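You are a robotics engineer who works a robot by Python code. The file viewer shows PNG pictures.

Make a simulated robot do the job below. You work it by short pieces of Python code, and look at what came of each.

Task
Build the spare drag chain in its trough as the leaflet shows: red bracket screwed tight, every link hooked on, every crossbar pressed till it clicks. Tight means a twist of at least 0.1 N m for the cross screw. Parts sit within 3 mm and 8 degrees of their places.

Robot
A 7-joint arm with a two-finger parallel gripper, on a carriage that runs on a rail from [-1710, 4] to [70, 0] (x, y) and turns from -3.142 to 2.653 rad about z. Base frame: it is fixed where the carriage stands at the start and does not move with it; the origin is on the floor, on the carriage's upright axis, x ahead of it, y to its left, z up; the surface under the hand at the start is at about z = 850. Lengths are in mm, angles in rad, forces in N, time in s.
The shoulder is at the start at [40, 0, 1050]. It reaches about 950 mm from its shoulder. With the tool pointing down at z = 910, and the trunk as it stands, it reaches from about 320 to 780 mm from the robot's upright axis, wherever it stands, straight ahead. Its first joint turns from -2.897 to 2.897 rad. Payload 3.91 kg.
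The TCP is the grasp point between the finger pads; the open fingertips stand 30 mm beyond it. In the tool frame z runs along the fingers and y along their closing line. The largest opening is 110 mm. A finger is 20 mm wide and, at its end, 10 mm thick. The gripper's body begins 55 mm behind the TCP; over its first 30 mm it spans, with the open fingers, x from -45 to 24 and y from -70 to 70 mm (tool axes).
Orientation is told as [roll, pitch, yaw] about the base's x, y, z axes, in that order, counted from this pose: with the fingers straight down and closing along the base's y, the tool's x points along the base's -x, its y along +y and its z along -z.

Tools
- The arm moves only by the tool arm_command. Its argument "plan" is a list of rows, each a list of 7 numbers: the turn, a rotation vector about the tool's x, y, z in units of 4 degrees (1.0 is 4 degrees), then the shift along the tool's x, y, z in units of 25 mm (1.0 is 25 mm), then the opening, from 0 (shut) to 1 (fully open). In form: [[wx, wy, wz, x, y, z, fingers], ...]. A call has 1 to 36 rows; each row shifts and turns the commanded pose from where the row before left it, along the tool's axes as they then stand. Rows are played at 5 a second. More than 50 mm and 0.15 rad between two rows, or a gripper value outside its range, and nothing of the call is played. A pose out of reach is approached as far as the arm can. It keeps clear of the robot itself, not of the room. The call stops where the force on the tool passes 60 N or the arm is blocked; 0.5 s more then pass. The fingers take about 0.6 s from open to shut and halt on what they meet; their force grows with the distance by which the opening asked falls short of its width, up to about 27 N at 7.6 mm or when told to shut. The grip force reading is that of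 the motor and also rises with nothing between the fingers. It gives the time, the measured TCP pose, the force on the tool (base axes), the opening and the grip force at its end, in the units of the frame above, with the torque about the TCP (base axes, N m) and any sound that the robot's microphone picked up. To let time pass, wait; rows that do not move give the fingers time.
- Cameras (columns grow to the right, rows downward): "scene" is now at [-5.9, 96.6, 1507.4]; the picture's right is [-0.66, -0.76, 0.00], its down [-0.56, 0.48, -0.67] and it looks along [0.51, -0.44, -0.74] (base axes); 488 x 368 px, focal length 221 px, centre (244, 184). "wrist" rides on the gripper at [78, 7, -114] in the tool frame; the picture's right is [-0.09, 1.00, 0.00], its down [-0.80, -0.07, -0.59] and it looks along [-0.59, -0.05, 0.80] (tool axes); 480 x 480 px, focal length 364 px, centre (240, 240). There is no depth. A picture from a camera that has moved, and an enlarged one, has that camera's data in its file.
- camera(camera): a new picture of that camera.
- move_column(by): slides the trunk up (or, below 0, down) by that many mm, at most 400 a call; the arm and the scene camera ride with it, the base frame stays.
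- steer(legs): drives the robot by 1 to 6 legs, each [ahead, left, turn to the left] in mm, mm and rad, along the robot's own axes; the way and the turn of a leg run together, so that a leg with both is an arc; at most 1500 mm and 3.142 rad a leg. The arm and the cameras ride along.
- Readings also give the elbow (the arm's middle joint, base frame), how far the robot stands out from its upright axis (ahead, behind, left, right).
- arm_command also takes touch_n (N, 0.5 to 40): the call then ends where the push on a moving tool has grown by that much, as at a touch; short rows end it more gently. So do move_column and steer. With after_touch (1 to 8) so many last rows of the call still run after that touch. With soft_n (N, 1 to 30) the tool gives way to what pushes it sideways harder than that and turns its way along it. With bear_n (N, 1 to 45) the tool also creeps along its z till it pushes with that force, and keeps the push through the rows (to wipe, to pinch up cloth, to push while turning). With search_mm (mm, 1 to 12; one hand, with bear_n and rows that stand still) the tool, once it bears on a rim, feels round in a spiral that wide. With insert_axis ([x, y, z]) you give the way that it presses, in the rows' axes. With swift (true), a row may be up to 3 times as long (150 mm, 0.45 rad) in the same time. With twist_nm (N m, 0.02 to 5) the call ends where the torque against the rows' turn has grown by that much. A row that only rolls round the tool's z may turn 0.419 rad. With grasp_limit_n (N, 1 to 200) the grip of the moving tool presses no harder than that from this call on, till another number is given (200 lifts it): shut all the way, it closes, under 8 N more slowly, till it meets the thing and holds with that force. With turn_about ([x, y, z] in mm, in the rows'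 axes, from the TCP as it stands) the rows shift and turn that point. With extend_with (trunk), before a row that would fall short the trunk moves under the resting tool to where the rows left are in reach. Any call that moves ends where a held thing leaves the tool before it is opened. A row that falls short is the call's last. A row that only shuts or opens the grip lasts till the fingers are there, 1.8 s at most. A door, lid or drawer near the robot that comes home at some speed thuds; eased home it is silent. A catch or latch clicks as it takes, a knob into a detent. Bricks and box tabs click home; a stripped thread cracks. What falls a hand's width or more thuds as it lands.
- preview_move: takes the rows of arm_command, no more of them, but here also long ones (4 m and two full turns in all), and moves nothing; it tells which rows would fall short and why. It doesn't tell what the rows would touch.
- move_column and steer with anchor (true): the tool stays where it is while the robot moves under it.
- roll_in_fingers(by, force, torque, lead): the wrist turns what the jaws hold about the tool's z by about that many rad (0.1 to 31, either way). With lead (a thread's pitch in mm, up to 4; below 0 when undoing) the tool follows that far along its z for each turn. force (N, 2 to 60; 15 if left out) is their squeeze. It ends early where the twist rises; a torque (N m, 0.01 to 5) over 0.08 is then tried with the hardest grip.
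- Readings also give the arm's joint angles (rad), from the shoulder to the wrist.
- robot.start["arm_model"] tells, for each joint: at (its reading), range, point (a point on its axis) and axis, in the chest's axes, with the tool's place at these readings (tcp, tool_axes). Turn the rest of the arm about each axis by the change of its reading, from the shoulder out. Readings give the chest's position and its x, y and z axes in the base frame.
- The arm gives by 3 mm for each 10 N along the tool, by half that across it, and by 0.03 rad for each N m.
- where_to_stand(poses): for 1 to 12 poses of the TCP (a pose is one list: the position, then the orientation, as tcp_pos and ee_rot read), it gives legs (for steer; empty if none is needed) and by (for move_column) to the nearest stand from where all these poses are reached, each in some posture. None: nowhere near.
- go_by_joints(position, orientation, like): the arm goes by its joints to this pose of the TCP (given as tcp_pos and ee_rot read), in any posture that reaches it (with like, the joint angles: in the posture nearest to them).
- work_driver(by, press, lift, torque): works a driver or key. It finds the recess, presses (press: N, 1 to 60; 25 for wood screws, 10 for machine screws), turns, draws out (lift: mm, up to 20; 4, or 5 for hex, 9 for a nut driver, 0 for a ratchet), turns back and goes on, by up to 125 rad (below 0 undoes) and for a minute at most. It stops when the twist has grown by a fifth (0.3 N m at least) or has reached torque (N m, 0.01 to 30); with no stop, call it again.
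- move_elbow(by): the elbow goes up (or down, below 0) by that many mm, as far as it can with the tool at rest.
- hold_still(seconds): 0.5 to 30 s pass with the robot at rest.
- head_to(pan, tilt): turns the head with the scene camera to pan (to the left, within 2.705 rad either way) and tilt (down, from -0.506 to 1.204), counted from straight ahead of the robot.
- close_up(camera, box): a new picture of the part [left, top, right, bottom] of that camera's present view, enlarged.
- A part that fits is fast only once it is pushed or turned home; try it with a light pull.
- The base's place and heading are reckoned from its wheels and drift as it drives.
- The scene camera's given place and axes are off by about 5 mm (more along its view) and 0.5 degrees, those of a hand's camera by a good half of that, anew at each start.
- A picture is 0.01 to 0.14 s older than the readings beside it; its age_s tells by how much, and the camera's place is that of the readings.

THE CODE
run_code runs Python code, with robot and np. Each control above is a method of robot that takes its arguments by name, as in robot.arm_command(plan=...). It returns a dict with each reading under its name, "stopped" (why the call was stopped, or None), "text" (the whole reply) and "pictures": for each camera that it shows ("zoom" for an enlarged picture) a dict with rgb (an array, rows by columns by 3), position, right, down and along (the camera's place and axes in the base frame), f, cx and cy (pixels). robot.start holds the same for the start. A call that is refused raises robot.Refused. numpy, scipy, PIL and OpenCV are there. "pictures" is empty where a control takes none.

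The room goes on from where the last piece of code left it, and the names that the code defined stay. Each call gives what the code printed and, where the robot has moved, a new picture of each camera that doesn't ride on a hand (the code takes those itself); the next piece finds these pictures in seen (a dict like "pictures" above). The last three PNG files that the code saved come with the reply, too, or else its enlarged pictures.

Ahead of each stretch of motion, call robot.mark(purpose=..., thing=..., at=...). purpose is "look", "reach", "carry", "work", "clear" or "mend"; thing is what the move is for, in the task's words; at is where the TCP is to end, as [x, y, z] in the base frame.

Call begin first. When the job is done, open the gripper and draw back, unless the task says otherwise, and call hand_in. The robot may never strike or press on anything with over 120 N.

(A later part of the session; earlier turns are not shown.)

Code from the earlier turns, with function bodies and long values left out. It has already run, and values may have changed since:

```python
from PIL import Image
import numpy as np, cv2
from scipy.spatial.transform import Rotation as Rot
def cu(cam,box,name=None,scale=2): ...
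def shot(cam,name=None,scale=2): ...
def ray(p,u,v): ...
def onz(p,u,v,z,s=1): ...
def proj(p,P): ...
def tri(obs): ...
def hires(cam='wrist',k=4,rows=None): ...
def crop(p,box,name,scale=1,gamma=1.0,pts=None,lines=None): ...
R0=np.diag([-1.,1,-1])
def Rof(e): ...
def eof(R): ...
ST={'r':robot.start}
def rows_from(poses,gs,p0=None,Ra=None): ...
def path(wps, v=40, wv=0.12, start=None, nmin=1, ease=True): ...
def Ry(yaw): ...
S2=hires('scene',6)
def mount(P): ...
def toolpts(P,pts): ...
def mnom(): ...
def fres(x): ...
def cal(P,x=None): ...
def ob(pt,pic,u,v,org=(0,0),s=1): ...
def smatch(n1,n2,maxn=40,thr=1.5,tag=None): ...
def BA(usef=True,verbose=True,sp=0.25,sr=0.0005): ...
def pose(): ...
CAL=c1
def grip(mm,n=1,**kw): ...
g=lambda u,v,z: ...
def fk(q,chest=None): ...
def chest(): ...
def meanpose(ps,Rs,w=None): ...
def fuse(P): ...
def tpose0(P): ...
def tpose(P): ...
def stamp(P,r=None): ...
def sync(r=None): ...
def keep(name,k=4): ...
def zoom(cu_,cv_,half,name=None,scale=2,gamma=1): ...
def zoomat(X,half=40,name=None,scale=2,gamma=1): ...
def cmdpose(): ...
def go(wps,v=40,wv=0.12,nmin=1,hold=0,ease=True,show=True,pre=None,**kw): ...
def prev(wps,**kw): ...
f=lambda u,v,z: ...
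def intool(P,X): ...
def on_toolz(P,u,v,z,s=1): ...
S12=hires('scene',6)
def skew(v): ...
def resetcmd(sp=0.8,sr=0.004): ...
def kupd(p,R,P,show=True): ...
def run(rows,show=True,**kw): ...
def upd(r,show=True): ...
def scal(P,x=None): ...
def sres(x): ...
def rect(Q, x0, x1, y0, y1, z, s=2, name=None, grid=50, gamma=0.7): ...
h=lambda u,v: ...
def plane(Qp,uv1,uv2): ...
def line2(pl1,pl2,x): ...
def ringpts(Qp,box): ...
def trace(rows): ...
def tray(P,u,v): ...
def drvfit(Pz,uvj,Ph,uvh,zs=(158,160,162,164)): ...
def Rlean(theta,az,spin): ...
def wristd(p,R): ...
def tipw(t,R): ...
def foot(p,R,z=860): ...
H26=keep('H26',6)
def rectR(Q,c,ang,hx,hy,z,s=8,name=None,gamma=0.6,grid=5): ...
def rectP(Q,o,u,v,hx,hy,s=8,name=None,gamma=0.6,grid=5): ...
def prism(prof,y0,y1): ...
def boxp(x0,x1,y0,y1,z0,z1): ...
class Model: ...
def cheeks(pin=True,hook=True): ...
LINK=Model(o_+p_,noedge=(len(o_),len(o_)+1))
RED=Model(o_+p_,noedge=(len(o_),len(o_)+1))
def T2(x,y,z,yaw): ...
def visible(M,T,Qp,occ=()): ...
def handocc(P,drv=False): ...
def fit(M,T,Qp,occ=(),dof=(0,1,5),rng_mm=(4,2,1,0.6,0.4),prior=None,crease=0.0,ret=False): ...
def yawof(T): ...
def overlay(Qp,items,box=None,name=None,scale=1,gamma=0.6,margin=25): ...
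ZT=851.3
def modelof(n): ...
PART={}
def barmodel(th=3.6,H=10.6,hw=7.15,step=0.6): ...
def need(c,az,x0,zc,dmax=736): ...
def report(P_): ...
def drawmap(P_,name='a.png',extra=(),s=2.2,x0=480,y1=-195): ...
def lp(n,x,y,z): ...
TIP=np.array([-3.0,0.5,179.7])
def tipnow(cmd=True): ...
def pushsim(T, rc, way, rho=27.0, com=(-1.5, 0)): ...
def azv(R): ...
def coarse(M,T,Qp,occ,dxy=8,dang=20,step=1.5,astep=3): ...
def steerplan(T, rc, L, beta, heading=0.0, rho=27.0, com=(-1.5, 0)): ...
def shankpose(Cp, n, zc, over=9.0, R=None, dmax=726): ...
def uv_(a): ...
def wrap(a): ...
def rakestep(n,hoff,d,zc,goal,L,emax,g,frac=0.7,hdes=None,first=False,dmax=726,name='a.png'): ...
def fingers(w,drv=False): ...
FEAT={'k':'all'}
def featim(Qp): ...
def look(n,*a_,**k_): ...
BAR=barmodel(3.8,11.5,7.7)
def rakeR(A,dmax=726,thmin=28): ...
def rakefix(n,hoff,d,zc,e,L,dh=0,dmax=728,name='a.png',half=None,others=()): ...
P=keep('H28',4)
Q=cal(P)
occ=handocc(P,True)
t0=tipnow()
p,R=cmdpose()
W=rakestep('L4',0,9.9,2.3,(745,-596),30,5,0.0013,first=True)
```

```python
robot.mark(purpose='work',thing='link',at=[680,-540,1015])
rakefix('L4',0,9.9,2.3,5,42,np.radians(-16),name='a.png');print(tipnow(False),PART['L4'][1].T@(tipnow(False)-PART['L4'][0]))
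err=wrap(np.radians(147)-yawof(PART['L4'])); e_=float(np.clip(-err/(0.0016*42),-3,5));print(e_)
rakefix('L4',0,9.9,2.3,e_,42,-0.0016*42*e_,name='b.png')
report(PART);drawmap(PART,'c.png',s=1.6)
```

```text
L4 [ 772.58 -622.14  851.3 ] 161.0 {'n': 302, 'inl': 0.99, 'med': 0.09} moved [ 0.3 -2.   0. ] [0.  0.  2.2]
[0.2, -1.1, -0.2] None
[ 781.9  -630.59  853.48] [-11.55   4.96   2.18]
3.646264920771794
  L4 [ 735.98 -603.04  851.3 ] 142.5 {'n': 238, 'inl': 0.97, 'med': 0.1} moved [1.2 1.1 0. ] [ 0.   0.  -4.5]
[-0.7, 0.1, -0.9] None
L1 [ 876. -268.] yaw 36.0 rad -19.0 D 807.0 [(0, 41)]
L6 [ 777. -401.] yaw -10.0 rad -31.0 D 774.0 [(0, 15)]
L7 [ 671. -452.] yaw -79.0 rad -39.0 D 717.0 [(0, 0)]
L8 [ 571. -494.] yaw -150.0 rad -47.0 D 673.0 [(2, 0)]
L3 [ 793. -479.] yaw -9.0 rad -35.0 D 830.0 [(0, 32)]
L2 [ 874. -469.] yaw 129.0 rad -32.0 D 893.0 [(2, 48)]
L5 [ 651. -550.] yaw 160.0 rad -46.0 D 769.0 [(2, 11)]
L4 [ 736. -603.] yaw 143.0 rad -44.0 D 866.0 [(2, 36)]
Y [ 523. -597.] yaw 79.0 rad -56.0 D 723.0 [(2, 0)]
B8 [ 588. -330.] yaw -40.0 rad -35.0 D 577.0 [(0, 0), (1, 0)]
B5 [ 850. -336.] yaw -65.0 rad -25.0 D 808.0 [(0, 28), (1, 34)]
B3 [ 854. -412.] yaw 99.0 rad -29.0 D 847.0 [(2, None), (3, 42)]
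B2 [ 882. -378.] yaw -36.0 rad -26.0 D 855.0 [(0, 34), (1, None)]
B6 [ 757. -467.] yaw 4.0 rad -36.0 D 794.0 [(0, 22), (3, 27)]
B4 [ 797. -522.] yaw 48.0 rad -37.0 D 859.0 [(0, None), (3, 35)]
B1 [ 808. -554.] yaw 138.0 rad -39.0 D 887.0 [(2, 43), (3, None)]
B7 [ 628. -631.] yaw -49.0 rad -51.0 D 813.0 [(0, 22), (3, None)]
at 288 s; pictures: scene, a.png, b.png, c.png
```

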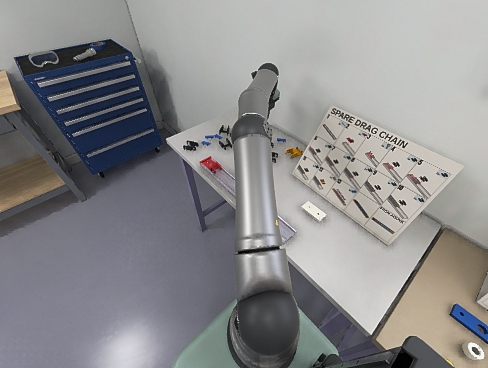

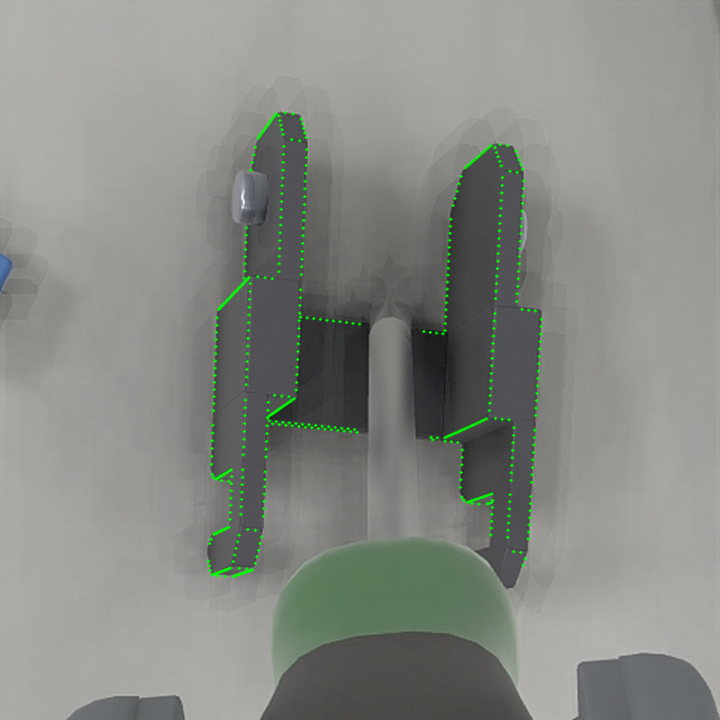

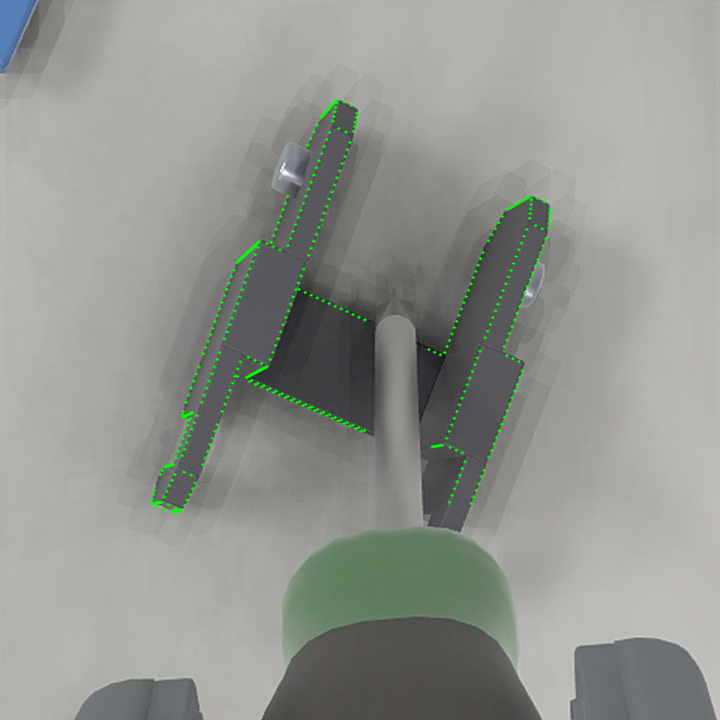

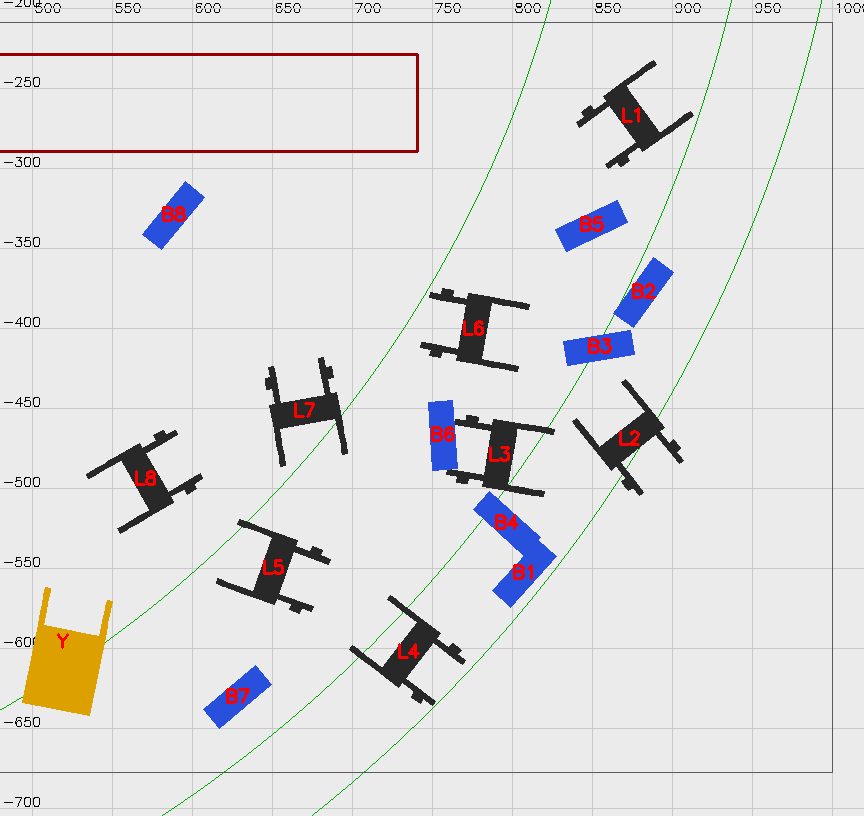

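```python
print('leaflet top',tri([(scal(S2),331*6,102*6),(scal(S12),340.5*6,72*6)]),onz(scal(S2),390*6,245*6,855.6))
Qh=cal(H26);print('back edge',[onz(Qh,u*2,v*2,851.3) for u,v in [(1030,127),(1088,500),(1142,865)]])
Rd=Rof([0,np.radians(55),0.335]);dd=np.array([-np.cos(0.335),-np.sin(0.335),0])
tipF=np.array([168,-322,854.3])+201*dd
t0=tipnow();p,R=cmdpose()
Wr=[tipw(t0+[2,-1,1],R),tipw(t0+[0,2,45],R),tipw([640,-450,935],Rof([0.1,0.1,-2.3])),tipw([470,-350,940],Rof([0,0.1,-1.2])),tipw([250,-340,930],Rof([0,0.5,-0.3])),tipw(tipF+[30,10,50],Rd),tipw(tipF+[0,0,6],Rd)]
rows=path(Wr,v=42,wv=0.14,start=cmdpose());print(len(rows),robot.preview_move(plan=rows[:36])['text'])
print(np.array([np.r_[p_,p_+R_@TIP,p_+R_@[100,0,-114],wristd(p_,R_)] for p_,R_ in trace(rows)]).round(0)[::2])
```

```text
leaflet top (array([ 455.63, -677.88, 1100.22]), [0.85, 0.85]) [  17.72 -475.27  855.6 ]
back edge [array([1022.68, -696.8 ,  851.3 ]), array([ 867.15, -698.23,  851.3 ]), array([ 716.02, -698.2 ,  851.3 ])]
33 every row is in reach
[[ 692. -560. 1027.  746. -615.  864.  750. -532. 1165.  732.]
 [ 686. -551. 1073.  740. -598.  908.  746. -518. 1209.  741.]
 [ 671. -524. 1094.  720. -555.  923.  731. -478. 1225.  737.]
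 [ 648. -489. 1106.  688. -505.  931.  707. -430. 1233.  723.]
 [ 623. -456. 1112.  650. -459.  935.  675. -385. 1236.  708.]
 [ 596. -430. 1115.  616. -426.  936.  633. -348. 1237.  686.]
 [ 563. -402. 1117.  577. -393.  938.  580. -314. 1239.  658.]
 [ 527. -379. 1118.  533. -366.  939.  523. -289. 1241.  628.]
 [ 489. -365. 1119.  487. -351.  940.  465. -280. 1242.  604.]
 [ 452. -364. 1118.  435. -343.  940.  415. -293. 1247.  595.]
 [ 415. -365. 1112.  378. -336.  938.  374. -314. 1249.  587.]
 [ 375. -365. 1102.  316. -335.  934.  336. -335. 1245.  571.]
 [ 330. -365. 1089.  250. -340.  930.  298. -355. 1237.  546.]
 [ 269. -356. 1071.  161. -351.  927.  260. -350. 1222.  491.]
 [ 199. -338. 1043.   72. -360.  918.  214. -332. 1194.  411.]
 [ 140. -331. 1004.    2. -379.  899.  174. -319. 1151.  339.]
 [ 116. -341.  966.  -22. -388.  860.  150. -329. 1113.  329.]]
at 288 s; pictures: scene
```

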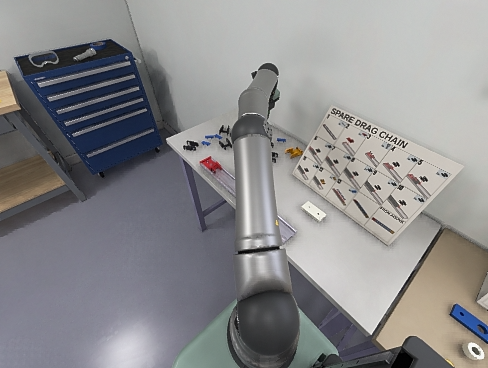

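```python
robot.mark(purpose='carry',thing='screwdriver',at=[139,-331,876])
Wr[1]=tipw(t0+[0,1,34],Rlean(np.radians(30),-0.77,2.5))
r=go(Wr,v=42,wv=0.14)
print(tipnow(False))
sz=cu('scene',[300,200,400,280],'a.png',1.6)
```

```text
t 294.7 p [ 116.4  -341.33  964.37] e [-0.001, 0.961, 0.329] F [0.3, 0.4, -1.4] T [0.01, -0.06, -0.02] w 31.3 gf 26.3 
  q [0.674, 0.351, -0.424, 2.428, -1.08, 0.955, -0.508] STOP: None []
  meas-cmd [ 0.67 -0.61 -1.46] [-1.16  1.02 -4.87]
[ -21.49 -388.14  859.03]
at 295 s; pictures: scene, a.png
```

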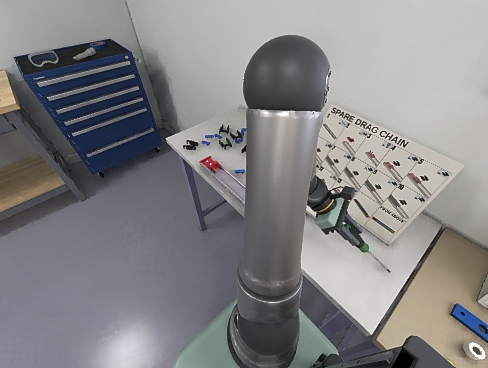

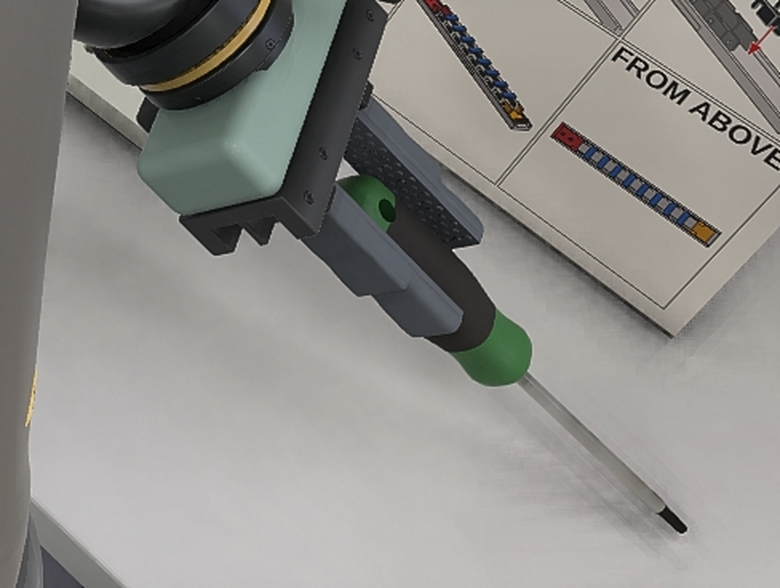

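```python
def laypose(i): 
    pv=tipF-174.8*np.cos(i)*dd+[0,0,174.8*np.sin(i)]; return (pv-Rd@[-8,0,5],Rd)
W=[laypose(np.radians(i)) for i in (33.4,27,21,15,10,6.5)]
print(W[0][0],W[-1][0])
r=go(W,v=6,ease=False,touch_n=9,grasp_limit_n=13)
P=keep('H29',4);crop(P,[400,0,1520,1300],'a.png',0.6,0.8)
sz=cu('scene',[300,200,400,280],'b.png',1.6)
```

```text
[ 115.53 -340.27  959.95] [ 141.73 -331.15  883.51]
t 298.7 p [ 143.53 -331.08  884.42] e [-0.004, 0.969, 0.329] F [0.0, 0.2, 2.0] T [-0.09, 0.29, -0.01] w 32.0 gf 14.5 
  q [0.632, 0.613, -0.37, 2.405, -1.077, 0.836, -0.284] STOP: None []
  meas-cmd [1.8  0.07 0.91] [-4.87  8.01 -3.61]
at 299 s; pictures: scene, a.png, b.png
```

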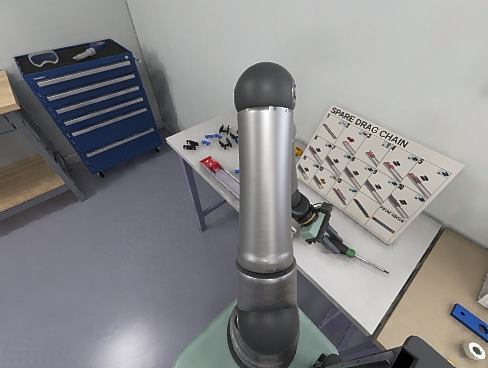

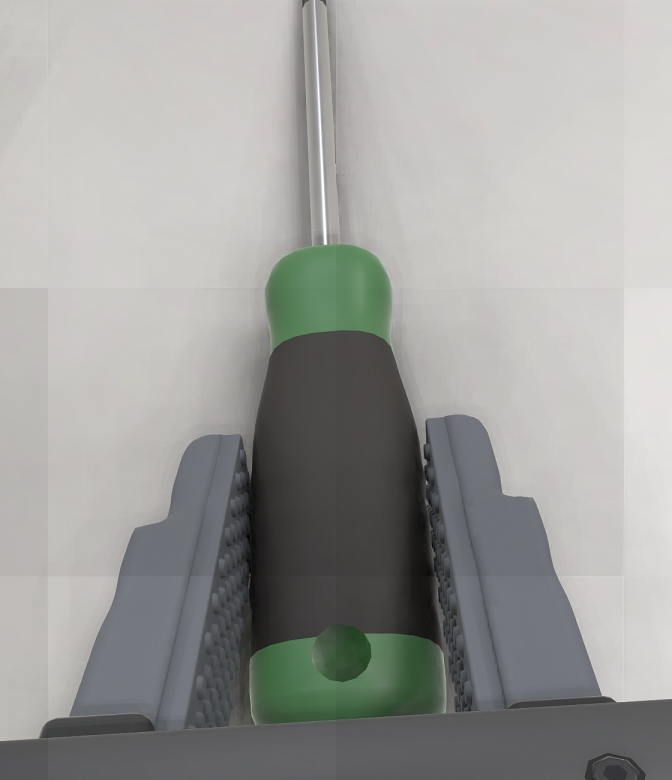

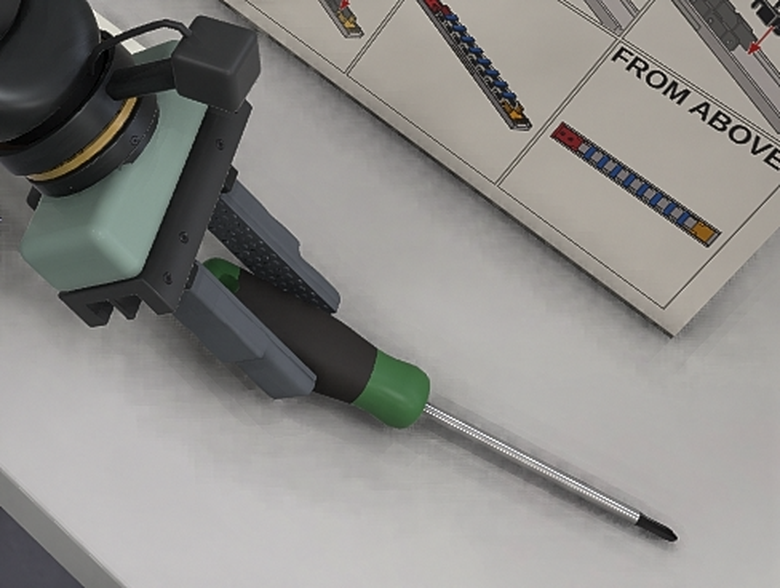

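```python
p,R=cmdpose()
r=go([(p+[0,0,-5],R)],v=1.5,ease=False,touch_n=3)
robot.mark(purpose='clear',thing='screwdriver',at=[165,-323,935])
p,R=cmdpose()
r=go([(p+[6,2,28],R,50),(p+[22,8,52],R,56)],pre=[37,46],v=15,ease=False)
P=keep('H30',4);crop(P,[400,0,1520,1300],'a.png',0.6,0.8)
Q=cal(P)
```

```text
t 300.0 p [ 141.4  -331.39  882.26] e [0.003, 0.966, 0.333] F [0.3, 0.2, -0.1] T [-0.04, 0.13, -0.01] w 32.0 gf 13.7 
  q [0.637, 0.618, -0.372, 2.403, -1.077, 0.829, -0.288] STOP: stopped in row 4: the force on the tool changed by as much as was asked; the commanded pos []
  meas-cmd [-0.46 -0.37  0.  ] [ 0.09  5.56 -4.81]
t 302.4 p [ 164.26 -322.78  933.51] e [-0.002, 0.958, 0.332] F [0.1, -0.2, -0.4] T [0.03, 0.02, -0.02] w 55.7 gf 0.0 
  q [0.593, 0.447, -0.349, 2.402, -0.976, 0.967, -0.424] STOP: None []
  meas-cmd [ 0.45  0.29 -0.76] [-0.03 -3.12 -1.09]
at 302 s; pictures: scene, a.png
```

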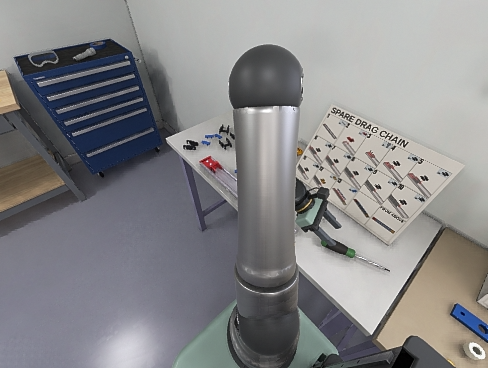

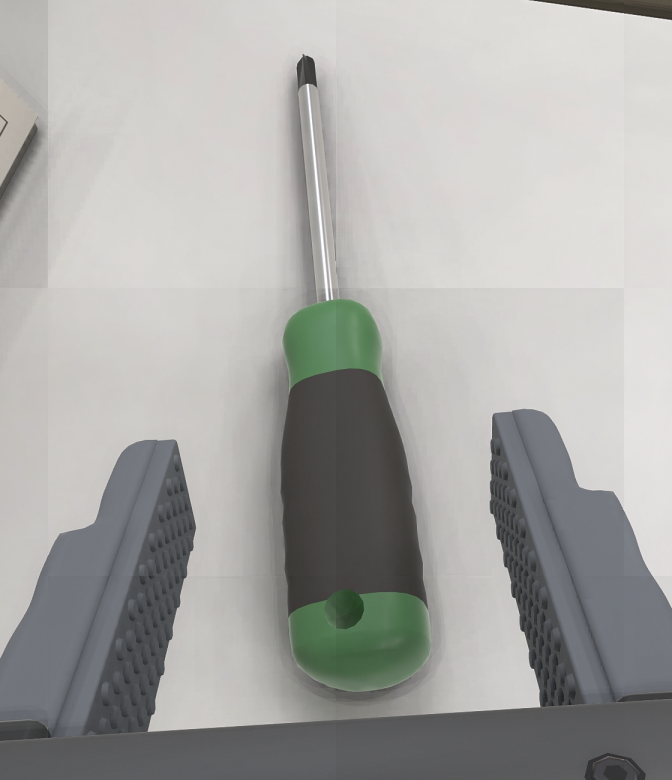

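```python
import inspect
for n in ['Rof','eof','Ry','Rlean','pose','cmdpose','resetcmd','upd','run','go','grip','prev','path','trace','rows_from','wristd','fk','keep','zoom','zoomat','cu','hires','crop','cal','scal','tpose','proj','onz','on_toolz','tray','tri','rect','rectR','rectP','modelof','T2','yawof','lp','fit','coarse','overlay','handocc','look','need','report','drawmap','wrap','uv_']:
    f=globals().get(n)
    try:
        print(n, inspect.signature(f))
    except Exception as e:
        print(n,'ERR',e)
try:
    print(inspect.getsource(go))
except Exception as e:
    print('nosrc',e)
print({k:(np.round(v[:3,3],1),round(np.degrees(yawof(v)),1)) for k,v in PART.items()})
print(type(LINK), LINK.keys() if hasattr(LINK,'keys') else len(LINK))
print(CAL)
print(ST['r']['text'])
S=hires('scene',3)
from PIL import Image
Image.fromarray(S['rgb']).save('scene_now.png')
```

```text
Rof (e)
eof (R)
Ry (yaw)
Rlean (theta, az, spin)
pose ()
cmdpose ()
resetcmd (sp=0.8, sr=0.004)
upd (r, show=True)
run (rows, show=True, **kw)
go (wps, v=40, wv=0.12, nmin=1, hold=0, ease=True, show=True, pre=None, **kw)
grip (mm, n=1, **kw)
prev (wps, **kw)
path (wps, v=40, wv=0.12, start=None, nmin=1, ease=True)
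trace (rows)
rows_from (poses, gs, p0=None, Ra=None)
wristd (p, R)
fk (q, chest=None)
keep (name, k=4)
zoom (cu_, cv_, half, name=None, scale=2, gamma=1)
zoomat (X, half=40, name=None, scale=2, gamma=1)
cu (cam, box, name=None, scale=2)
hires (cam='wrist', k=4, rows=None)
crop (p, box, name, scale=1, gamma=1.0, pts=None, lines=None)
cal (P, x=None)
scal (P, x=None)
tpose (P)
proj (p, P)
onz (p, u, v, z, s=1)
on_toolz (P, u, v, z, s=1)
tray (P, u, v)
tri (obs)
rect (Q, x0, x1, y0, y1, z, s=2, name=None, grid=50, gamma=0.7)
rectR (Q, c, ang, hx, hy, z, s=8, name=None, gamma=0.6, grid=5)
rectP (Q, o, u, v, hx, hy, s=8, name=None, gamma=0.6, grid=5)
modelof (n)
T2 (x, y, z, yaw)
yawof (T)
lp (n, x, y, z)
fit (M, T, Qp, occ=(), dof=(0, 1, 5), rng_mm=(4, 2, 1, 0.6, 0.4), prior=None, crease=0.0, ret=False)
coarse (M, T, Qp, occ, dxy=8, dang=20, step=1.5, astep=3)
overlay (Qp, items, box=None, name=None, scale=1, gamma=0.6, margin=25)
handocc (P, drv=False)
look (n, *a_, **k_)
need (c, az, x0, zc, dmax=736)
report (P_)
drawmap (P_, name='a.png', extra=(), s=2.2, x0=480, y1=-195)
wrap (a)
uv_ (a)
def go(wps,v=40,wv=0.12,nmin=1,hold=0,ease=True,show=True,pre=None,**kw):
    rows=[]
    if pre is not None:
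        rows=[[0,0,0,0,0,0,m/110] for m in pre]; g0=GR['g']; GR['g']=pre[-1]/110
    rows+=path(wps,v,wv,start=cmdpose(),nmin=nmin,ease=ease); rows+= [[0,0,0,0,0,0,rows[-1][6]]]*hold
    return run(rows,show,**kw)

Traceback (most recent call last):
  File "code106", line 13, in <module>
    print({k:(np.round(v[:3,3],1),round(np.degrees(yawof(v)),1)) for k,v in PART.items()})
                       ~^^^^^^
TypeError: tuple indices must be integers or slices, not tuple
at 302 s; pictures: none, as the robot has not moved
```

```python
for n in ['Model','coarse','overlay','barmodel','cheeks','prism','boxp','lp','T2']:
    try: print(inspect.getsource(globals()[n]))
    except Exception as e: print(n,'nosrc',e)
S=hires('scene',4)
Image.fromarray(S['rgb']).save('scene_now.png')
drawmap(PART,'map.png')
```

```text
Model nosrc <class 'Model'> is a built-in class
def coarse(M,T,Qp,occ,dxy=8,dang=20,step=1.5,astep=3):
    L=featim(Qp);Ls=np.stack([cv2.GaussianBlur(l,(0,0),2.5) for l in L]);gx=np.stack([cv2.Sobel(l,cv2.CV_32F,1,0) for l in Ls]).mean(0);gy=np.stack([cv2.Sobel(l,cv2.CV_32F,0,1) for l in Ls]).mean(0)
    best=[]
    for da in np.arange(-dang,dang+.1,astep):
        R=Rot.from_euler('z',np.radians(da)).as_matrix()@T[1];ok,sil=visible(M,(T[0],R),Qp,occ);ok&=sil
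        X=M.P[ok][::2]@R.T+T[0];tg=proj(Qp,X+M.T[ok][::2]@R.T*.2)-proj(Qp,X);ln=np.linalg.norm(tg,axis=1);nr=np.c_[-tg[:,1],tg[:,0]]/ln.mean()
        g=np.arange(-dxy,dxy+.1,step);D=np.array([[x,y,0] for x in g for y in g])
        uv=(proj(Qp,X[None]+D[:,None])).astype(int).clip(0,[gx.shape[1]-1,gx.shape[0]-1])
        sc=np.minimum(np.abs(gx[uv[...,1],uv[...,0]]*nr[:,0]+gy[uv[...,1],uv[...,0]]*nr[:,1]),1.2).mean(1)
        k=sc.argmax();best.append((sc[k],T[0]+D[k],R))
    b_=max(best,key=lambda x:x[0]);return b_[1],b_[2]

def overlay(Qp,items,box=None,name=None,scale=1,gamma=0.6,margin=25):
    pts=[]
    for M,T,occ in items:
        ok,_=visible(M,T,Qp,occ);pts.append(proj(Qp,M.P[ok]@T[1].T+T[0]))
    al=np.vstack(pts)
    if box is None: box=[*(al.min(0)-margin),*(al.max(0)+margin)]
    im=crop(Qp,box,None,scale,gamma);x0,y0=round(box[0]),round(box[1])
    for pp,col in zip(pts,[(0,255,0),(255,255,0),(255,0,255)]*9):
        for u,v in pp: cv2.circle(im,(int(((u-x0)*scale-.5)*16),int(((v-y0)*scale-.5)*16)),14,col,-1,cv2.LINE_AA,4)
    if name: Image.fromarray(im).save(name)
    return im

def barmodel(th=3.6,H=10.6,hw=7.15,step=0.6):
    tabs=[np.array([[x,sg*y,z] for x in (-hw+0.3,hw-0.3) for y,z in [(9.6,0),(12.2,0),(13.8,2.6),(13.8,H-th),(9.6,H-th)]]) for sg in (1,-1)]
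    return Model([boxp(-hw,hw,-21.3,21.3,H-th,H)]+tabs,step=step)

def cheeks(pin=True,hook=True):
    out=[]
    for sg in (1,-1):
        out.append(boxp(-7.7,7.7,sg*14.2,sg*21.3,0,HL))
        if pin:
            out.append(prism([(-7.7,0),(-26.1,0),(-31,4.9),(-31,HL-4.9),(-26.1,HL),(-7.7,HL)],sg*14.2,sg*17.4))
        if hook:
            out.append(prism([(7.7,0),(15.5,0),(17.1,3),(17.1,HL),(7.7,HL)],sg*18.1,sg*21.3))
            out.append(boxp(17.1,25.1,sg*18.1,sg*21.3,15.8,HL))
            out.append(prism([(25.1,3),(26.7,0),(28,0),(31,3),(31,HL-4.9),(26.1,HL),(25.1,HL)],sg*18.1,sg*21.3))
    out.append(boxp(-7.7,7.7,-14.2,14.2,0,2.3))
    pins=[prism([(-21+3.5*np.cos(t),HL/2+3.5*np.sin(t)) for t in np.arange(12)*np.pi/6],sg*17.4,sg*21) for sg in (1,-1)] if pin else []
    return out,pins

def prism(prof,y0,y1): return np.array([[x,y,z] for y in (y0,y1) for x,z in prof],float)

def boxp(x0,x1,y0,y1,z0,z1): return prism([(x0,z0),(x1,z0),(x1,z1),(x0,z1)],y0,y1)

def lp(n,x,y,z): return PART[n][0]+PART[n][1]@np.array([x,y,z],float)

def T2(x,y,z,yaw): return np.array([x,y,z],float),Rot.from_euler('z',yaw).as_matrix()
at 302 s; pictures: scene_now.png, map.png
```

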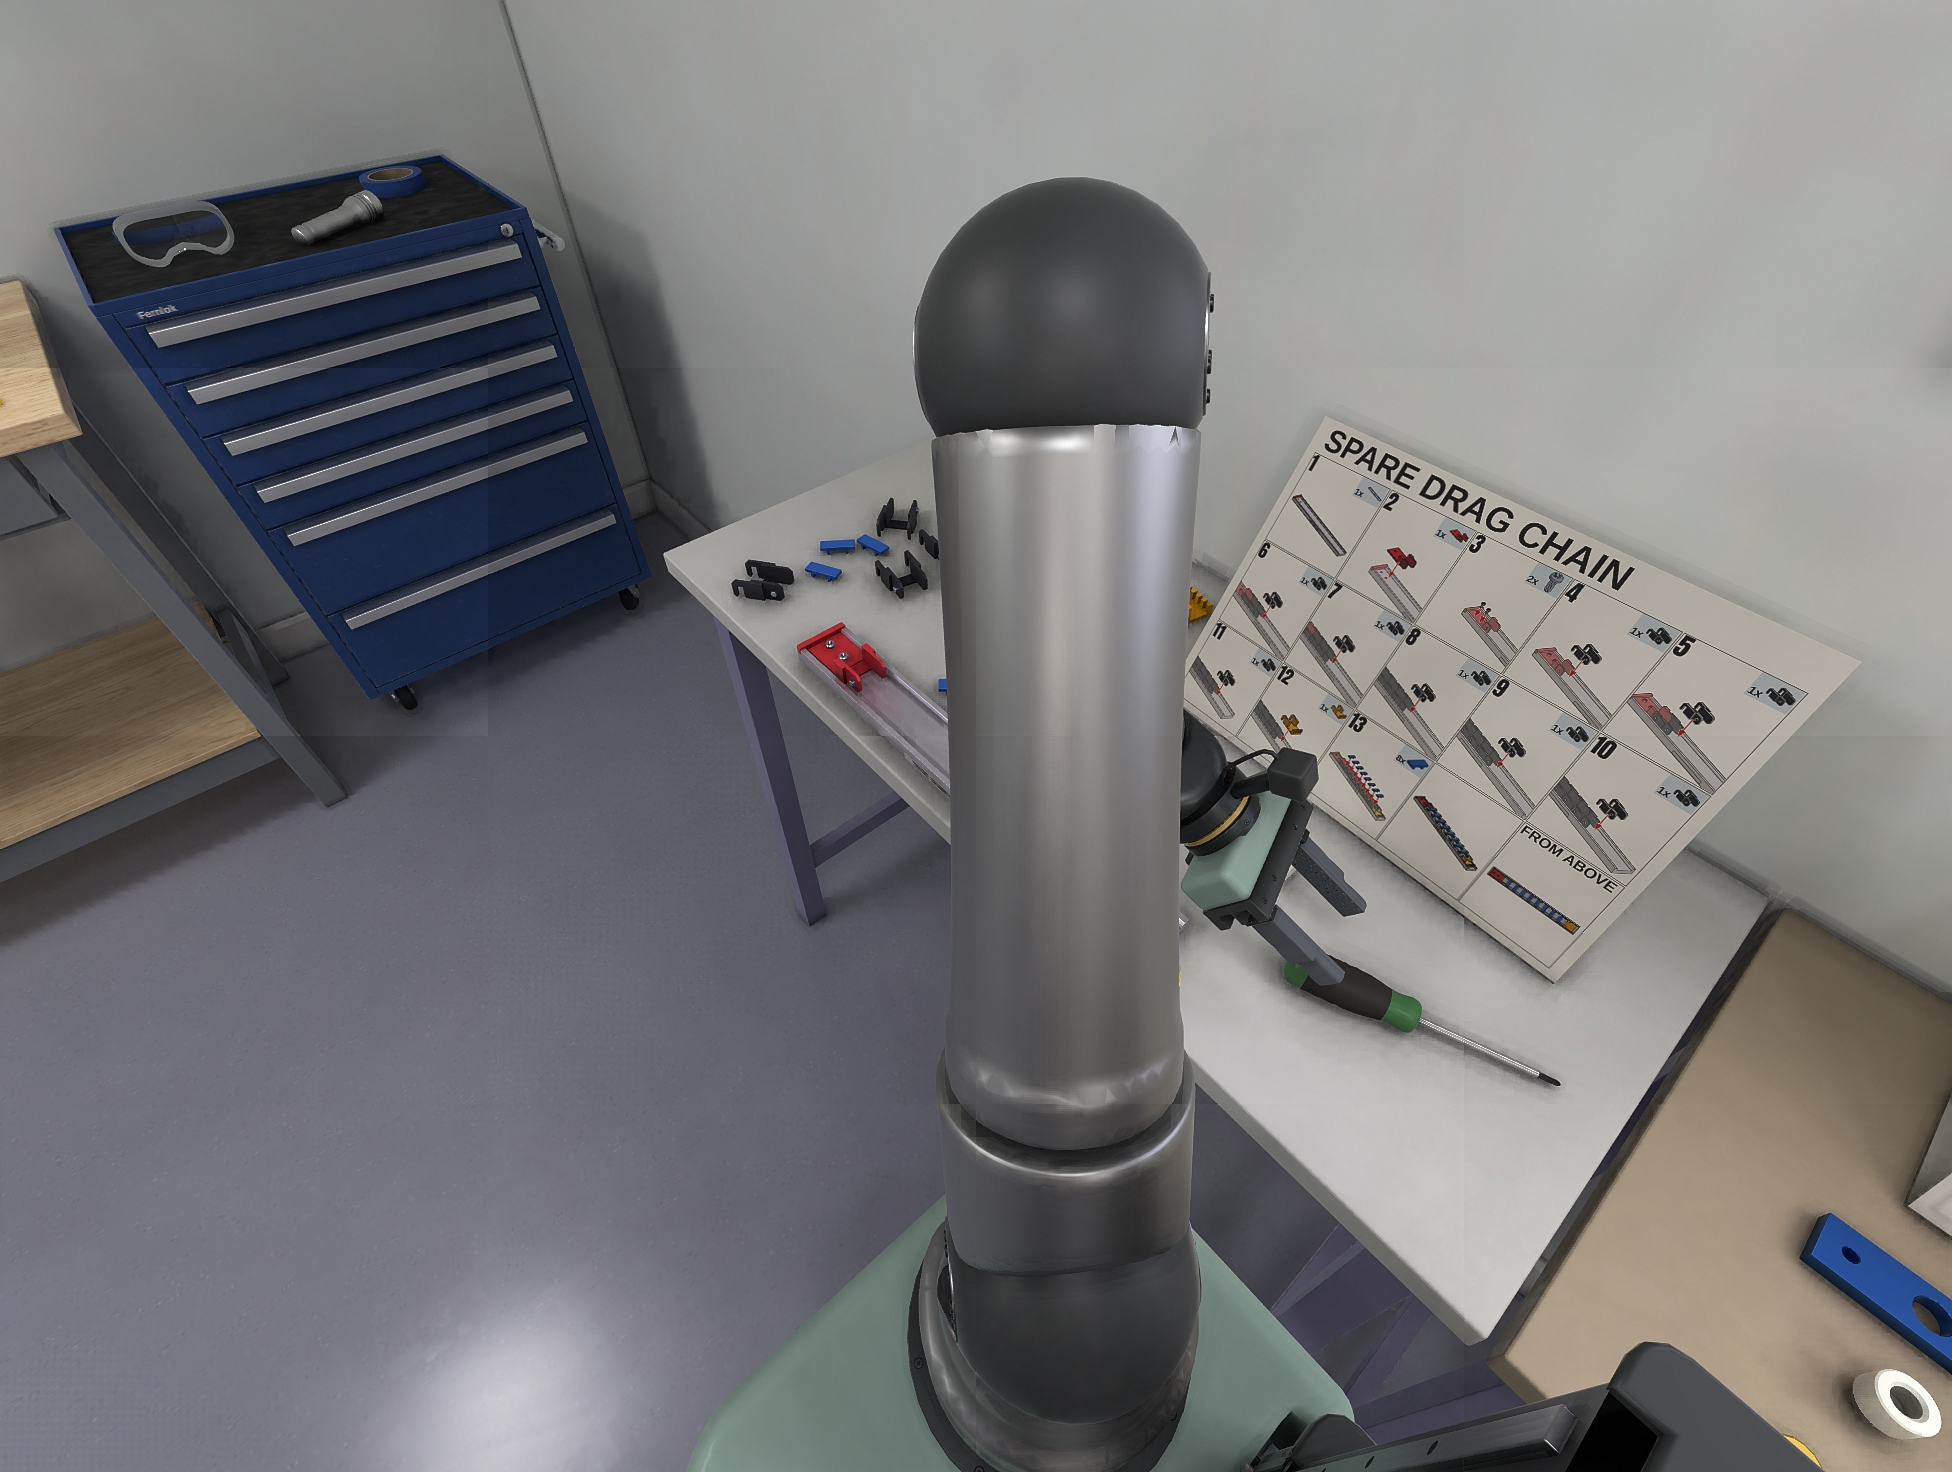

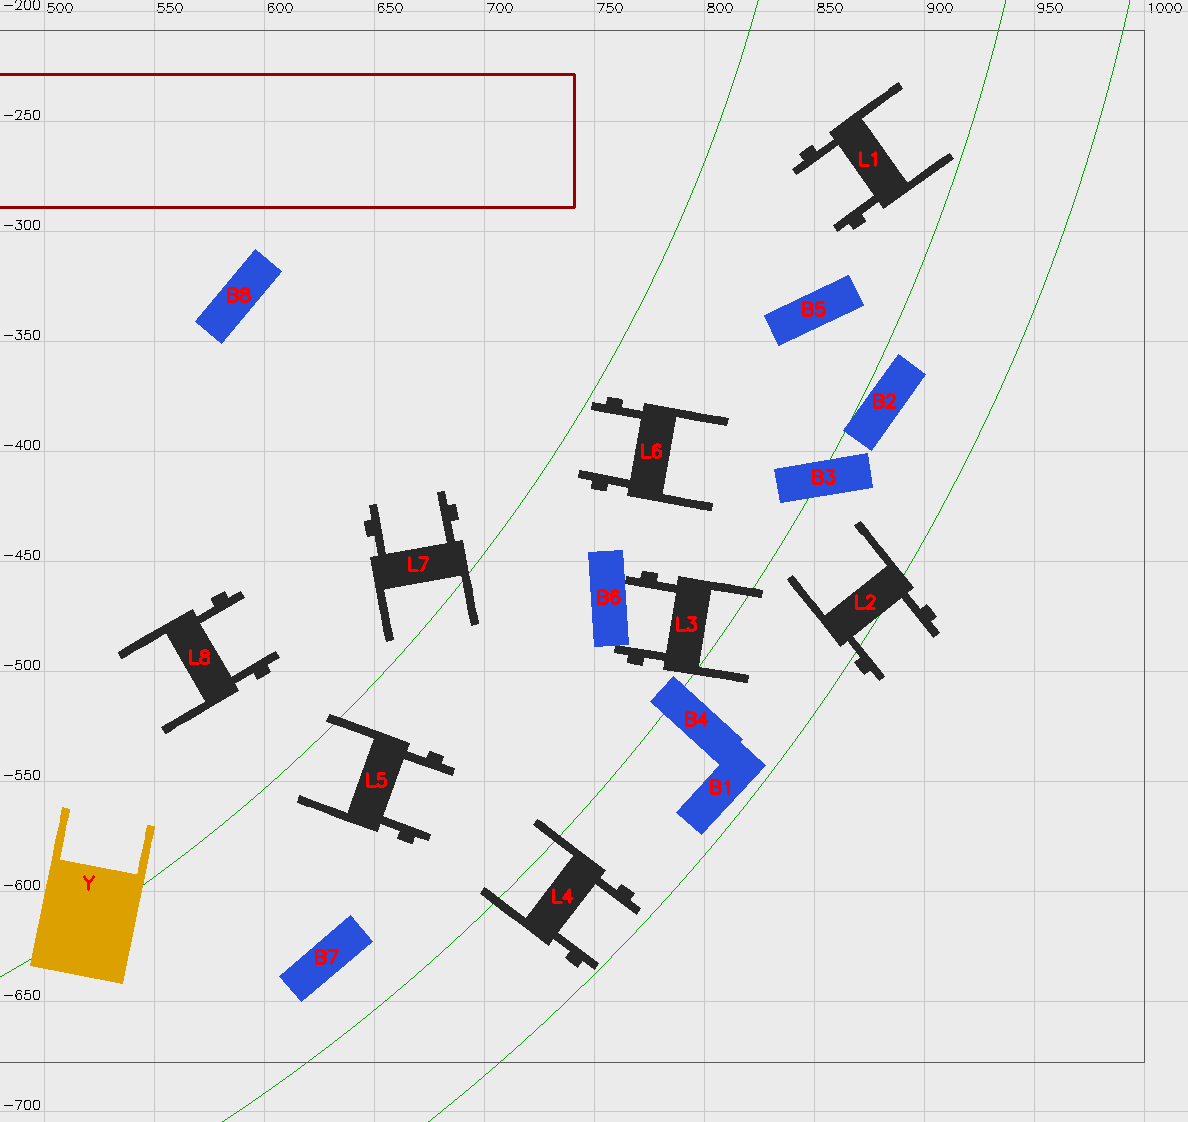

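```python
ZF=863.2; YC=-259.4; XR=673.6
def gripon(T,alpha,k,spin,x0,zc,y0=0):
    az=yawof(T)+k*np.pi/2; R=Rlean(alpha,az,spin)
    xup=np.array([np.cos(alpha)*np.cos(az),np.cos(alpha)*np.sin(az),np.sin(alpha)])
    return T[0]+T[1]@np.array([x0,y0,zc])-30*R[:,2]+10*xup,R
def mul(A,B): return A[0]+A[1]@B[0],A[1]@B[1]
def inv(A): return -A[1].T@A[0],A[1].T
def up(p,h): return np.array(p,float)+[0,0,h]
def slerp(Ra,Rb,t): return Ra@Rot.from_rotvec(t*Rot.from_matrix(Ra.T@Rb).as_rotvec()).as_matrix()
rad=np.radians
G=gripon(PART['L7'],0,0,0,-7,9)
p0,R0_=cmdpose()
W=[([230,-322,975],slerp(R0_,G[1],0.1),56),([450,-335,1005],slerp(R0_,G[1],0.5),56),([640,-435,975],slerp(R0_,G[1],0.95),56),(up(G[0],40),G[1],56)]
prev(W,v=45,wv=0.13)
print(G[0],eof(G[1]))
rows=path(W,45,0.13,start=cmdpose())
for (p,R) in trace(rows): print(p.round(0),(p+R@[78,7,-114]).round(0),np.degrees(eof(R)).round(0))
```

```text
18 every row is in reach
[ 671.32 -455.01  890.3 ] [ 0.    0.   -1.39]
[ 177. -323.  944.] [ 219. -300. 1073.] [-2. 54. 16.]
[ 204. -322.  963.] [ 243. -299. 1094.] [-4. 52. 10.]
[ 241. -322.  978.] [ 274. -298. 1110.] [-8. 49.  2.]
[ 278. -323.  986.] [ 306. -297. 1119.] [-11.  46.  -6.]
[ 315. -324.  993.] [ 337. -297. 1126.] [-13.  42. -13.]
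[ 352. -326.  998.] [ 369. -296. 1132.] [-14.  38. -20.]
[ 388. -329. 1002.] [ 401. -295. 1136.] [-15.  34. -26.]
[ 423. -332. 1004.] [ 431. -295. 1137.] [-15.  30. -32.]
[ 455. -336. 1005.] [ 459. -294. 1137.] [-14.  26. -38.]
[ 485. -343. 1004.] [ 485. -297. 1135.] [-14.  22. -43.]
[ 514. -355. 1002.] [ 512. -305. 1131.] [-12.  18. -49.]
[ 542. -370.  999.] [ 537. -315. 1126.] [-11.  15. -54.]
[ 570. -388.  995.] [ 563. -328. 1119.] [ -9.  11. -60.]
[ 596. -406.  989.] [ 588. -340. 1110.] [ -7.   8. -65.]
[ 621. -423.  982.] [ 613. -353. 1100.] [ -4.   4. -71.]
[ 646. -439.  971.] [ 638. -364. 1087.] [ -2.   2. -76.]
[ 663. -450.  944.] [ 656. -373. 1059.] [ -1.   1. -78.]
[ 671. -455.  930.] [ 664. -377. 1044.] [ -0.  -0. -79.]
at 302 s; pictures: scene
```

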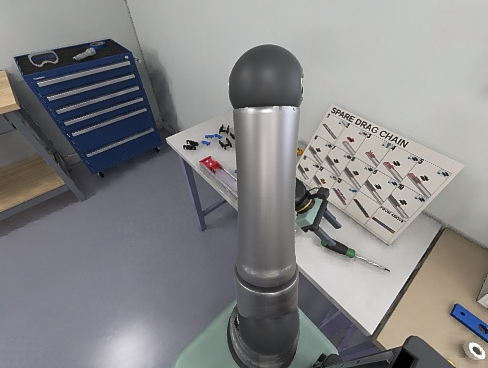

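```python
robot.mark(purpose='reach',thing='link 1',at=[float(v) for v in G[0].round(1)])
go(W,v=45,wv=0.13,grasp_limit_n=200)
look('L7',name='a.png',dxy=4,dang=6)
P=keep('L7h',2); Image.fromarray(P['rgb']).save('b.png')
```

```text
t 306.5 p [ 671.72 -455.25  930.13] e [-0.002, -0.001, -1.386] F [-0.1, 0.5, -1.2] T [-0.01, -0.02, 0.03] w 55.7 gf 0.0 
  q [0.597, 1.147, -0.279, 0.656, 0.257, 1.361, 0.616] STOP: None []
  meas-cmd [ 0.39 -0.24 -0.17] [-1.26  1.6   0.34]
  L7 [ 669.87 -451.04  851.3 ] -79.6 {'n': 397, 'inl': 0.98, 'med': 0.06} moved [-0.9  1.   0. ] [ 0.   0.  -0.2]
at 306 s; pictures: scene, a.png, b.png
```

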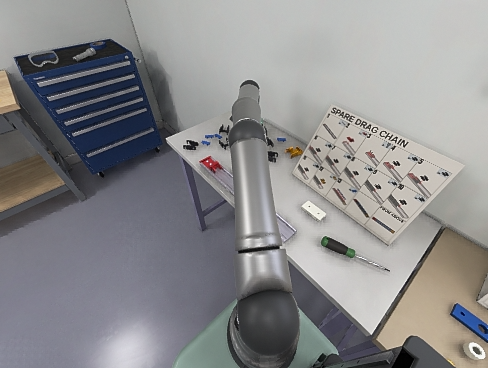

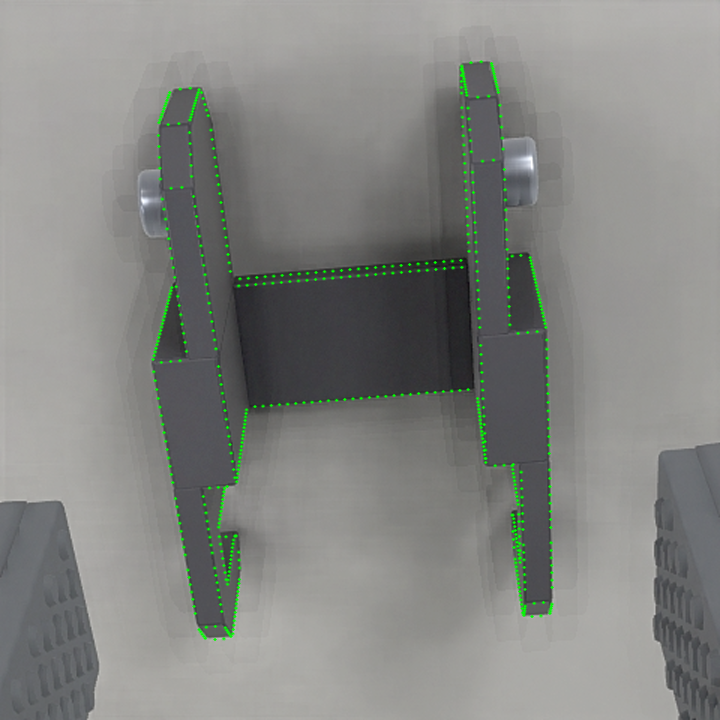

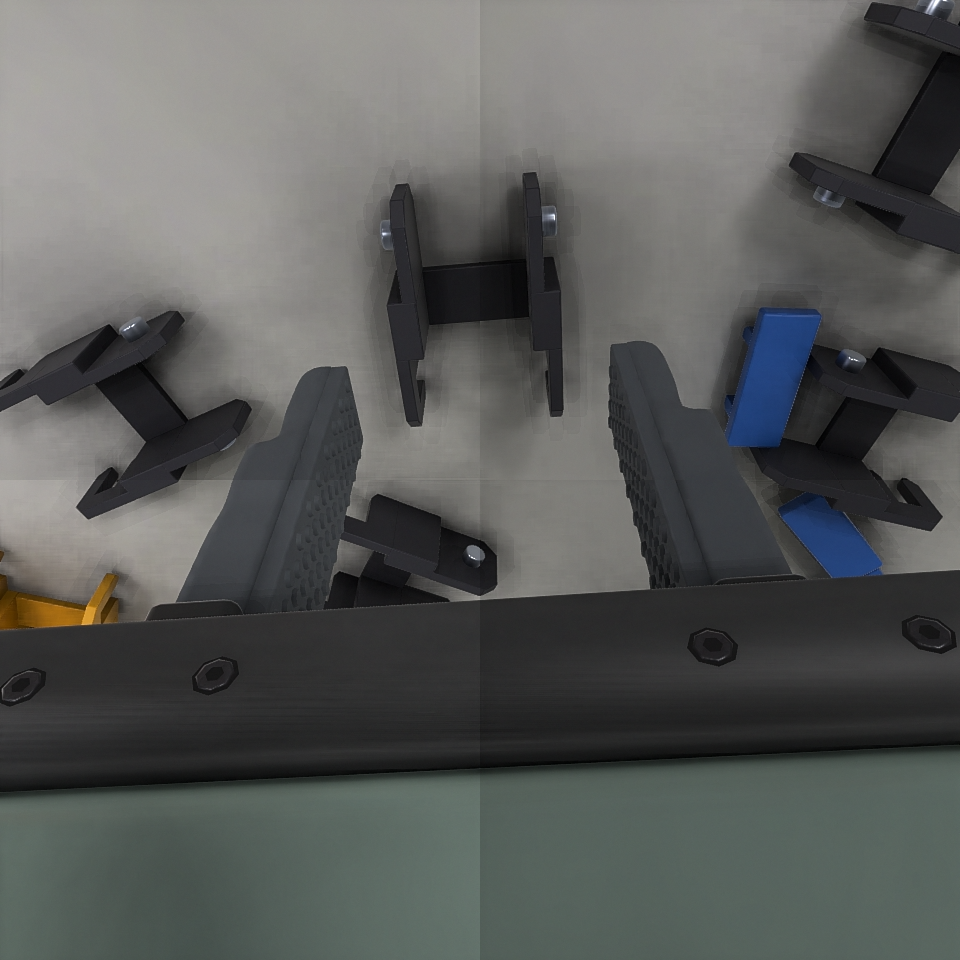

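```python
G=gripon(PART['L7'],0,0,0,-7,9)
go([(G[0],G[1],50)],v=20)
grip(0)
look('L7',name='a.png',dxy=2,dang=3,crease=0.5)
P,Qp=ST['look']; HELD=mul(inv(tpose(P)),PART['L7']); print(HELD[0],np.degrees(Rot.from_matrix(R0.T@HELD[1]).as_rotvec()))
T6,inf=fit(LINK,PART['L7'],Qp,handocc(P),dof=(0,1,2,3,4,5),rng_mm=(0.6,0.4),crease=0.5); print(T6[0],np.degrees(Rot.from_matrix(T6[1]).as_euler('xyz')),inf)
```

```text
t 307.2 p [ 670.48 -454.6   889.74] e [-0.002, -0.001, -1.386] F [-0.7, 0.1, 0.1] T [0.0, -0.02, 0.02] w 50.4 gf 0.1 
  q [0.592, 1.171, -0.274, 0.721, 0.26, 1.274, 0.607] STOP: None []
  meas-cmd [ 0.08 -0.61 -0.56] [-1.54  1.81  4.2 ]
t 307.9 p [ 670.25 -454.16  889.45] e [-0.002, -0.001, -1.393] F [-0.5, 0.1, -0.3] T [-0.06, -0.04, 0.01] w 42.4 gf 27.2 
  q [0.592, 1.171, -0.274, 0.723, 0.262, 1.272, 0.614] STOP: None ['mean force: [-0.34, -0.1, -0.12]']
  meas-cmd [-0.15 -0.11 -0.69] [-1.49  1.29 -3.04]
  L7 [ 669.76 -451.27  851.3 ] -79.7 {'n': 503, 'inl': 0.96, 'med': 0.15} moved [-0.1 -0.2  0. ] [ 0.   0.  -0.1]
[ 2.98  0.09 38.15] [0.1  0.07 0.07]
[ 669.92 -451.73  850.32] [  0.54   0.04 -79.81] {'n': 503, 'inl': 0.98, 'med': 0.11}
at 308 s; pictures: scene, a.png
```

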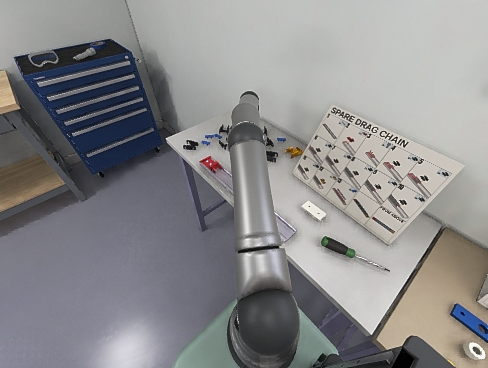

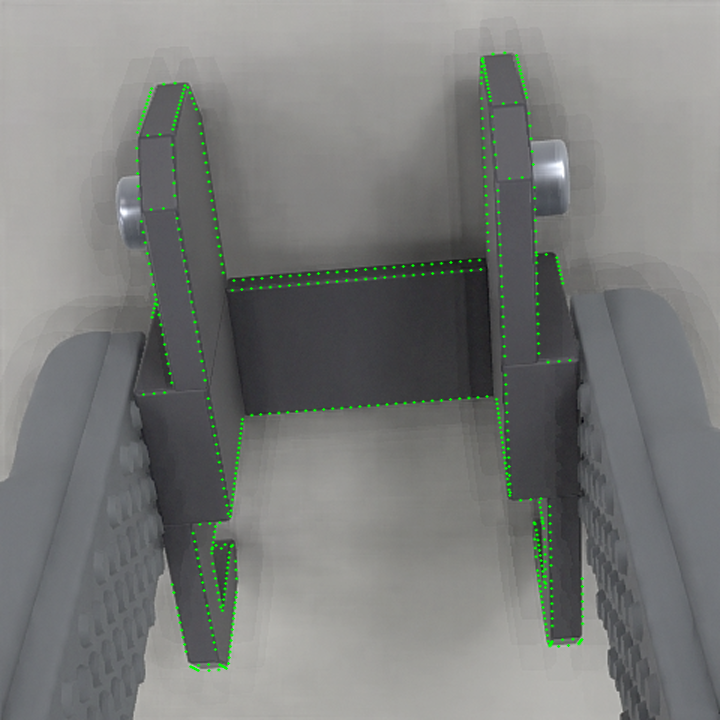

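```python
def tcpfor(Tpart,H=None): return mul(Tpart,inv(H or HELD))
def zoompts(X,margin=10,hmin=40):
    uv=proj(cal(ST['cam']),X);c_=(uv.min(0)+uv.max(0))/2;h=min(240,max(hmin,(uv.max(0)-uv.min(0)).max()/2+margin))
    return zoom(float(np.clip(c_[0],h,480-h)),float(np.clip(c_[1],h,480-h)),float(h))
def wpts(M,T): return M.P@T[1].T+T[0]
def eul(T): return np.degrees(Rot.from_matrix(T[1]).as_euler('xyz')).round(2)
PLACED={'R':T2(XR,YC,ZF,0)}
Tt=T2(XR-42,YC,ZF,0); Gp=tcpfor(Tt); p0,Ra=cmdpose()
robot.mark(purpose='carry',thing='link 1',at=[float(v) for v in Gp[0].round(1)])
Hv=up(Gp[0],28)
W=[(up(p0,28)+[-1,6,0],slerp(Ra,Gp[1],0.03),0),((p0+Hv)/2*[1,1,0]+[0,0,950],slerp(Ra,Gp[1],0.55),0),(Hv+[0,-8,10],slerp(Ra,Gp[1],0.97),0),(Hv,Gp[1],0)]
go(W,v=35,wv=0.135)
Th=mul(pose(),HELD)
P=zoompts(np.vstack([wpts(LINK,Th),wpts(RED,PLACED['R'])[RED.P[:,0]<8]]));Qp=cal(P)
overlay(Qp,[(LINK,mul(tpose(P),HELD),handocc(P)),(RED,PLACED['R'],handocc(P)+[(LINK,Th,0.5)])],[0,0,480,480],'a.png',2);
```

```text
t 310.9 p [ 635.76 -258.74  929.57] e [0.002, 0.003, -0.003] F [-0.3, 0.3, -0.1] T [0.0, -0.03, 0.02] w 42.4 gf 26.7 
  q [0.463, 0.691, 0.002, 1.522, 0.0, 0.932, -0.457] STOP: None []
  meas-cmd [1.23 0.69 0.22] [ 3.73  4.01 -2.29]
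at 311 s; pictures: scene, a.png
```

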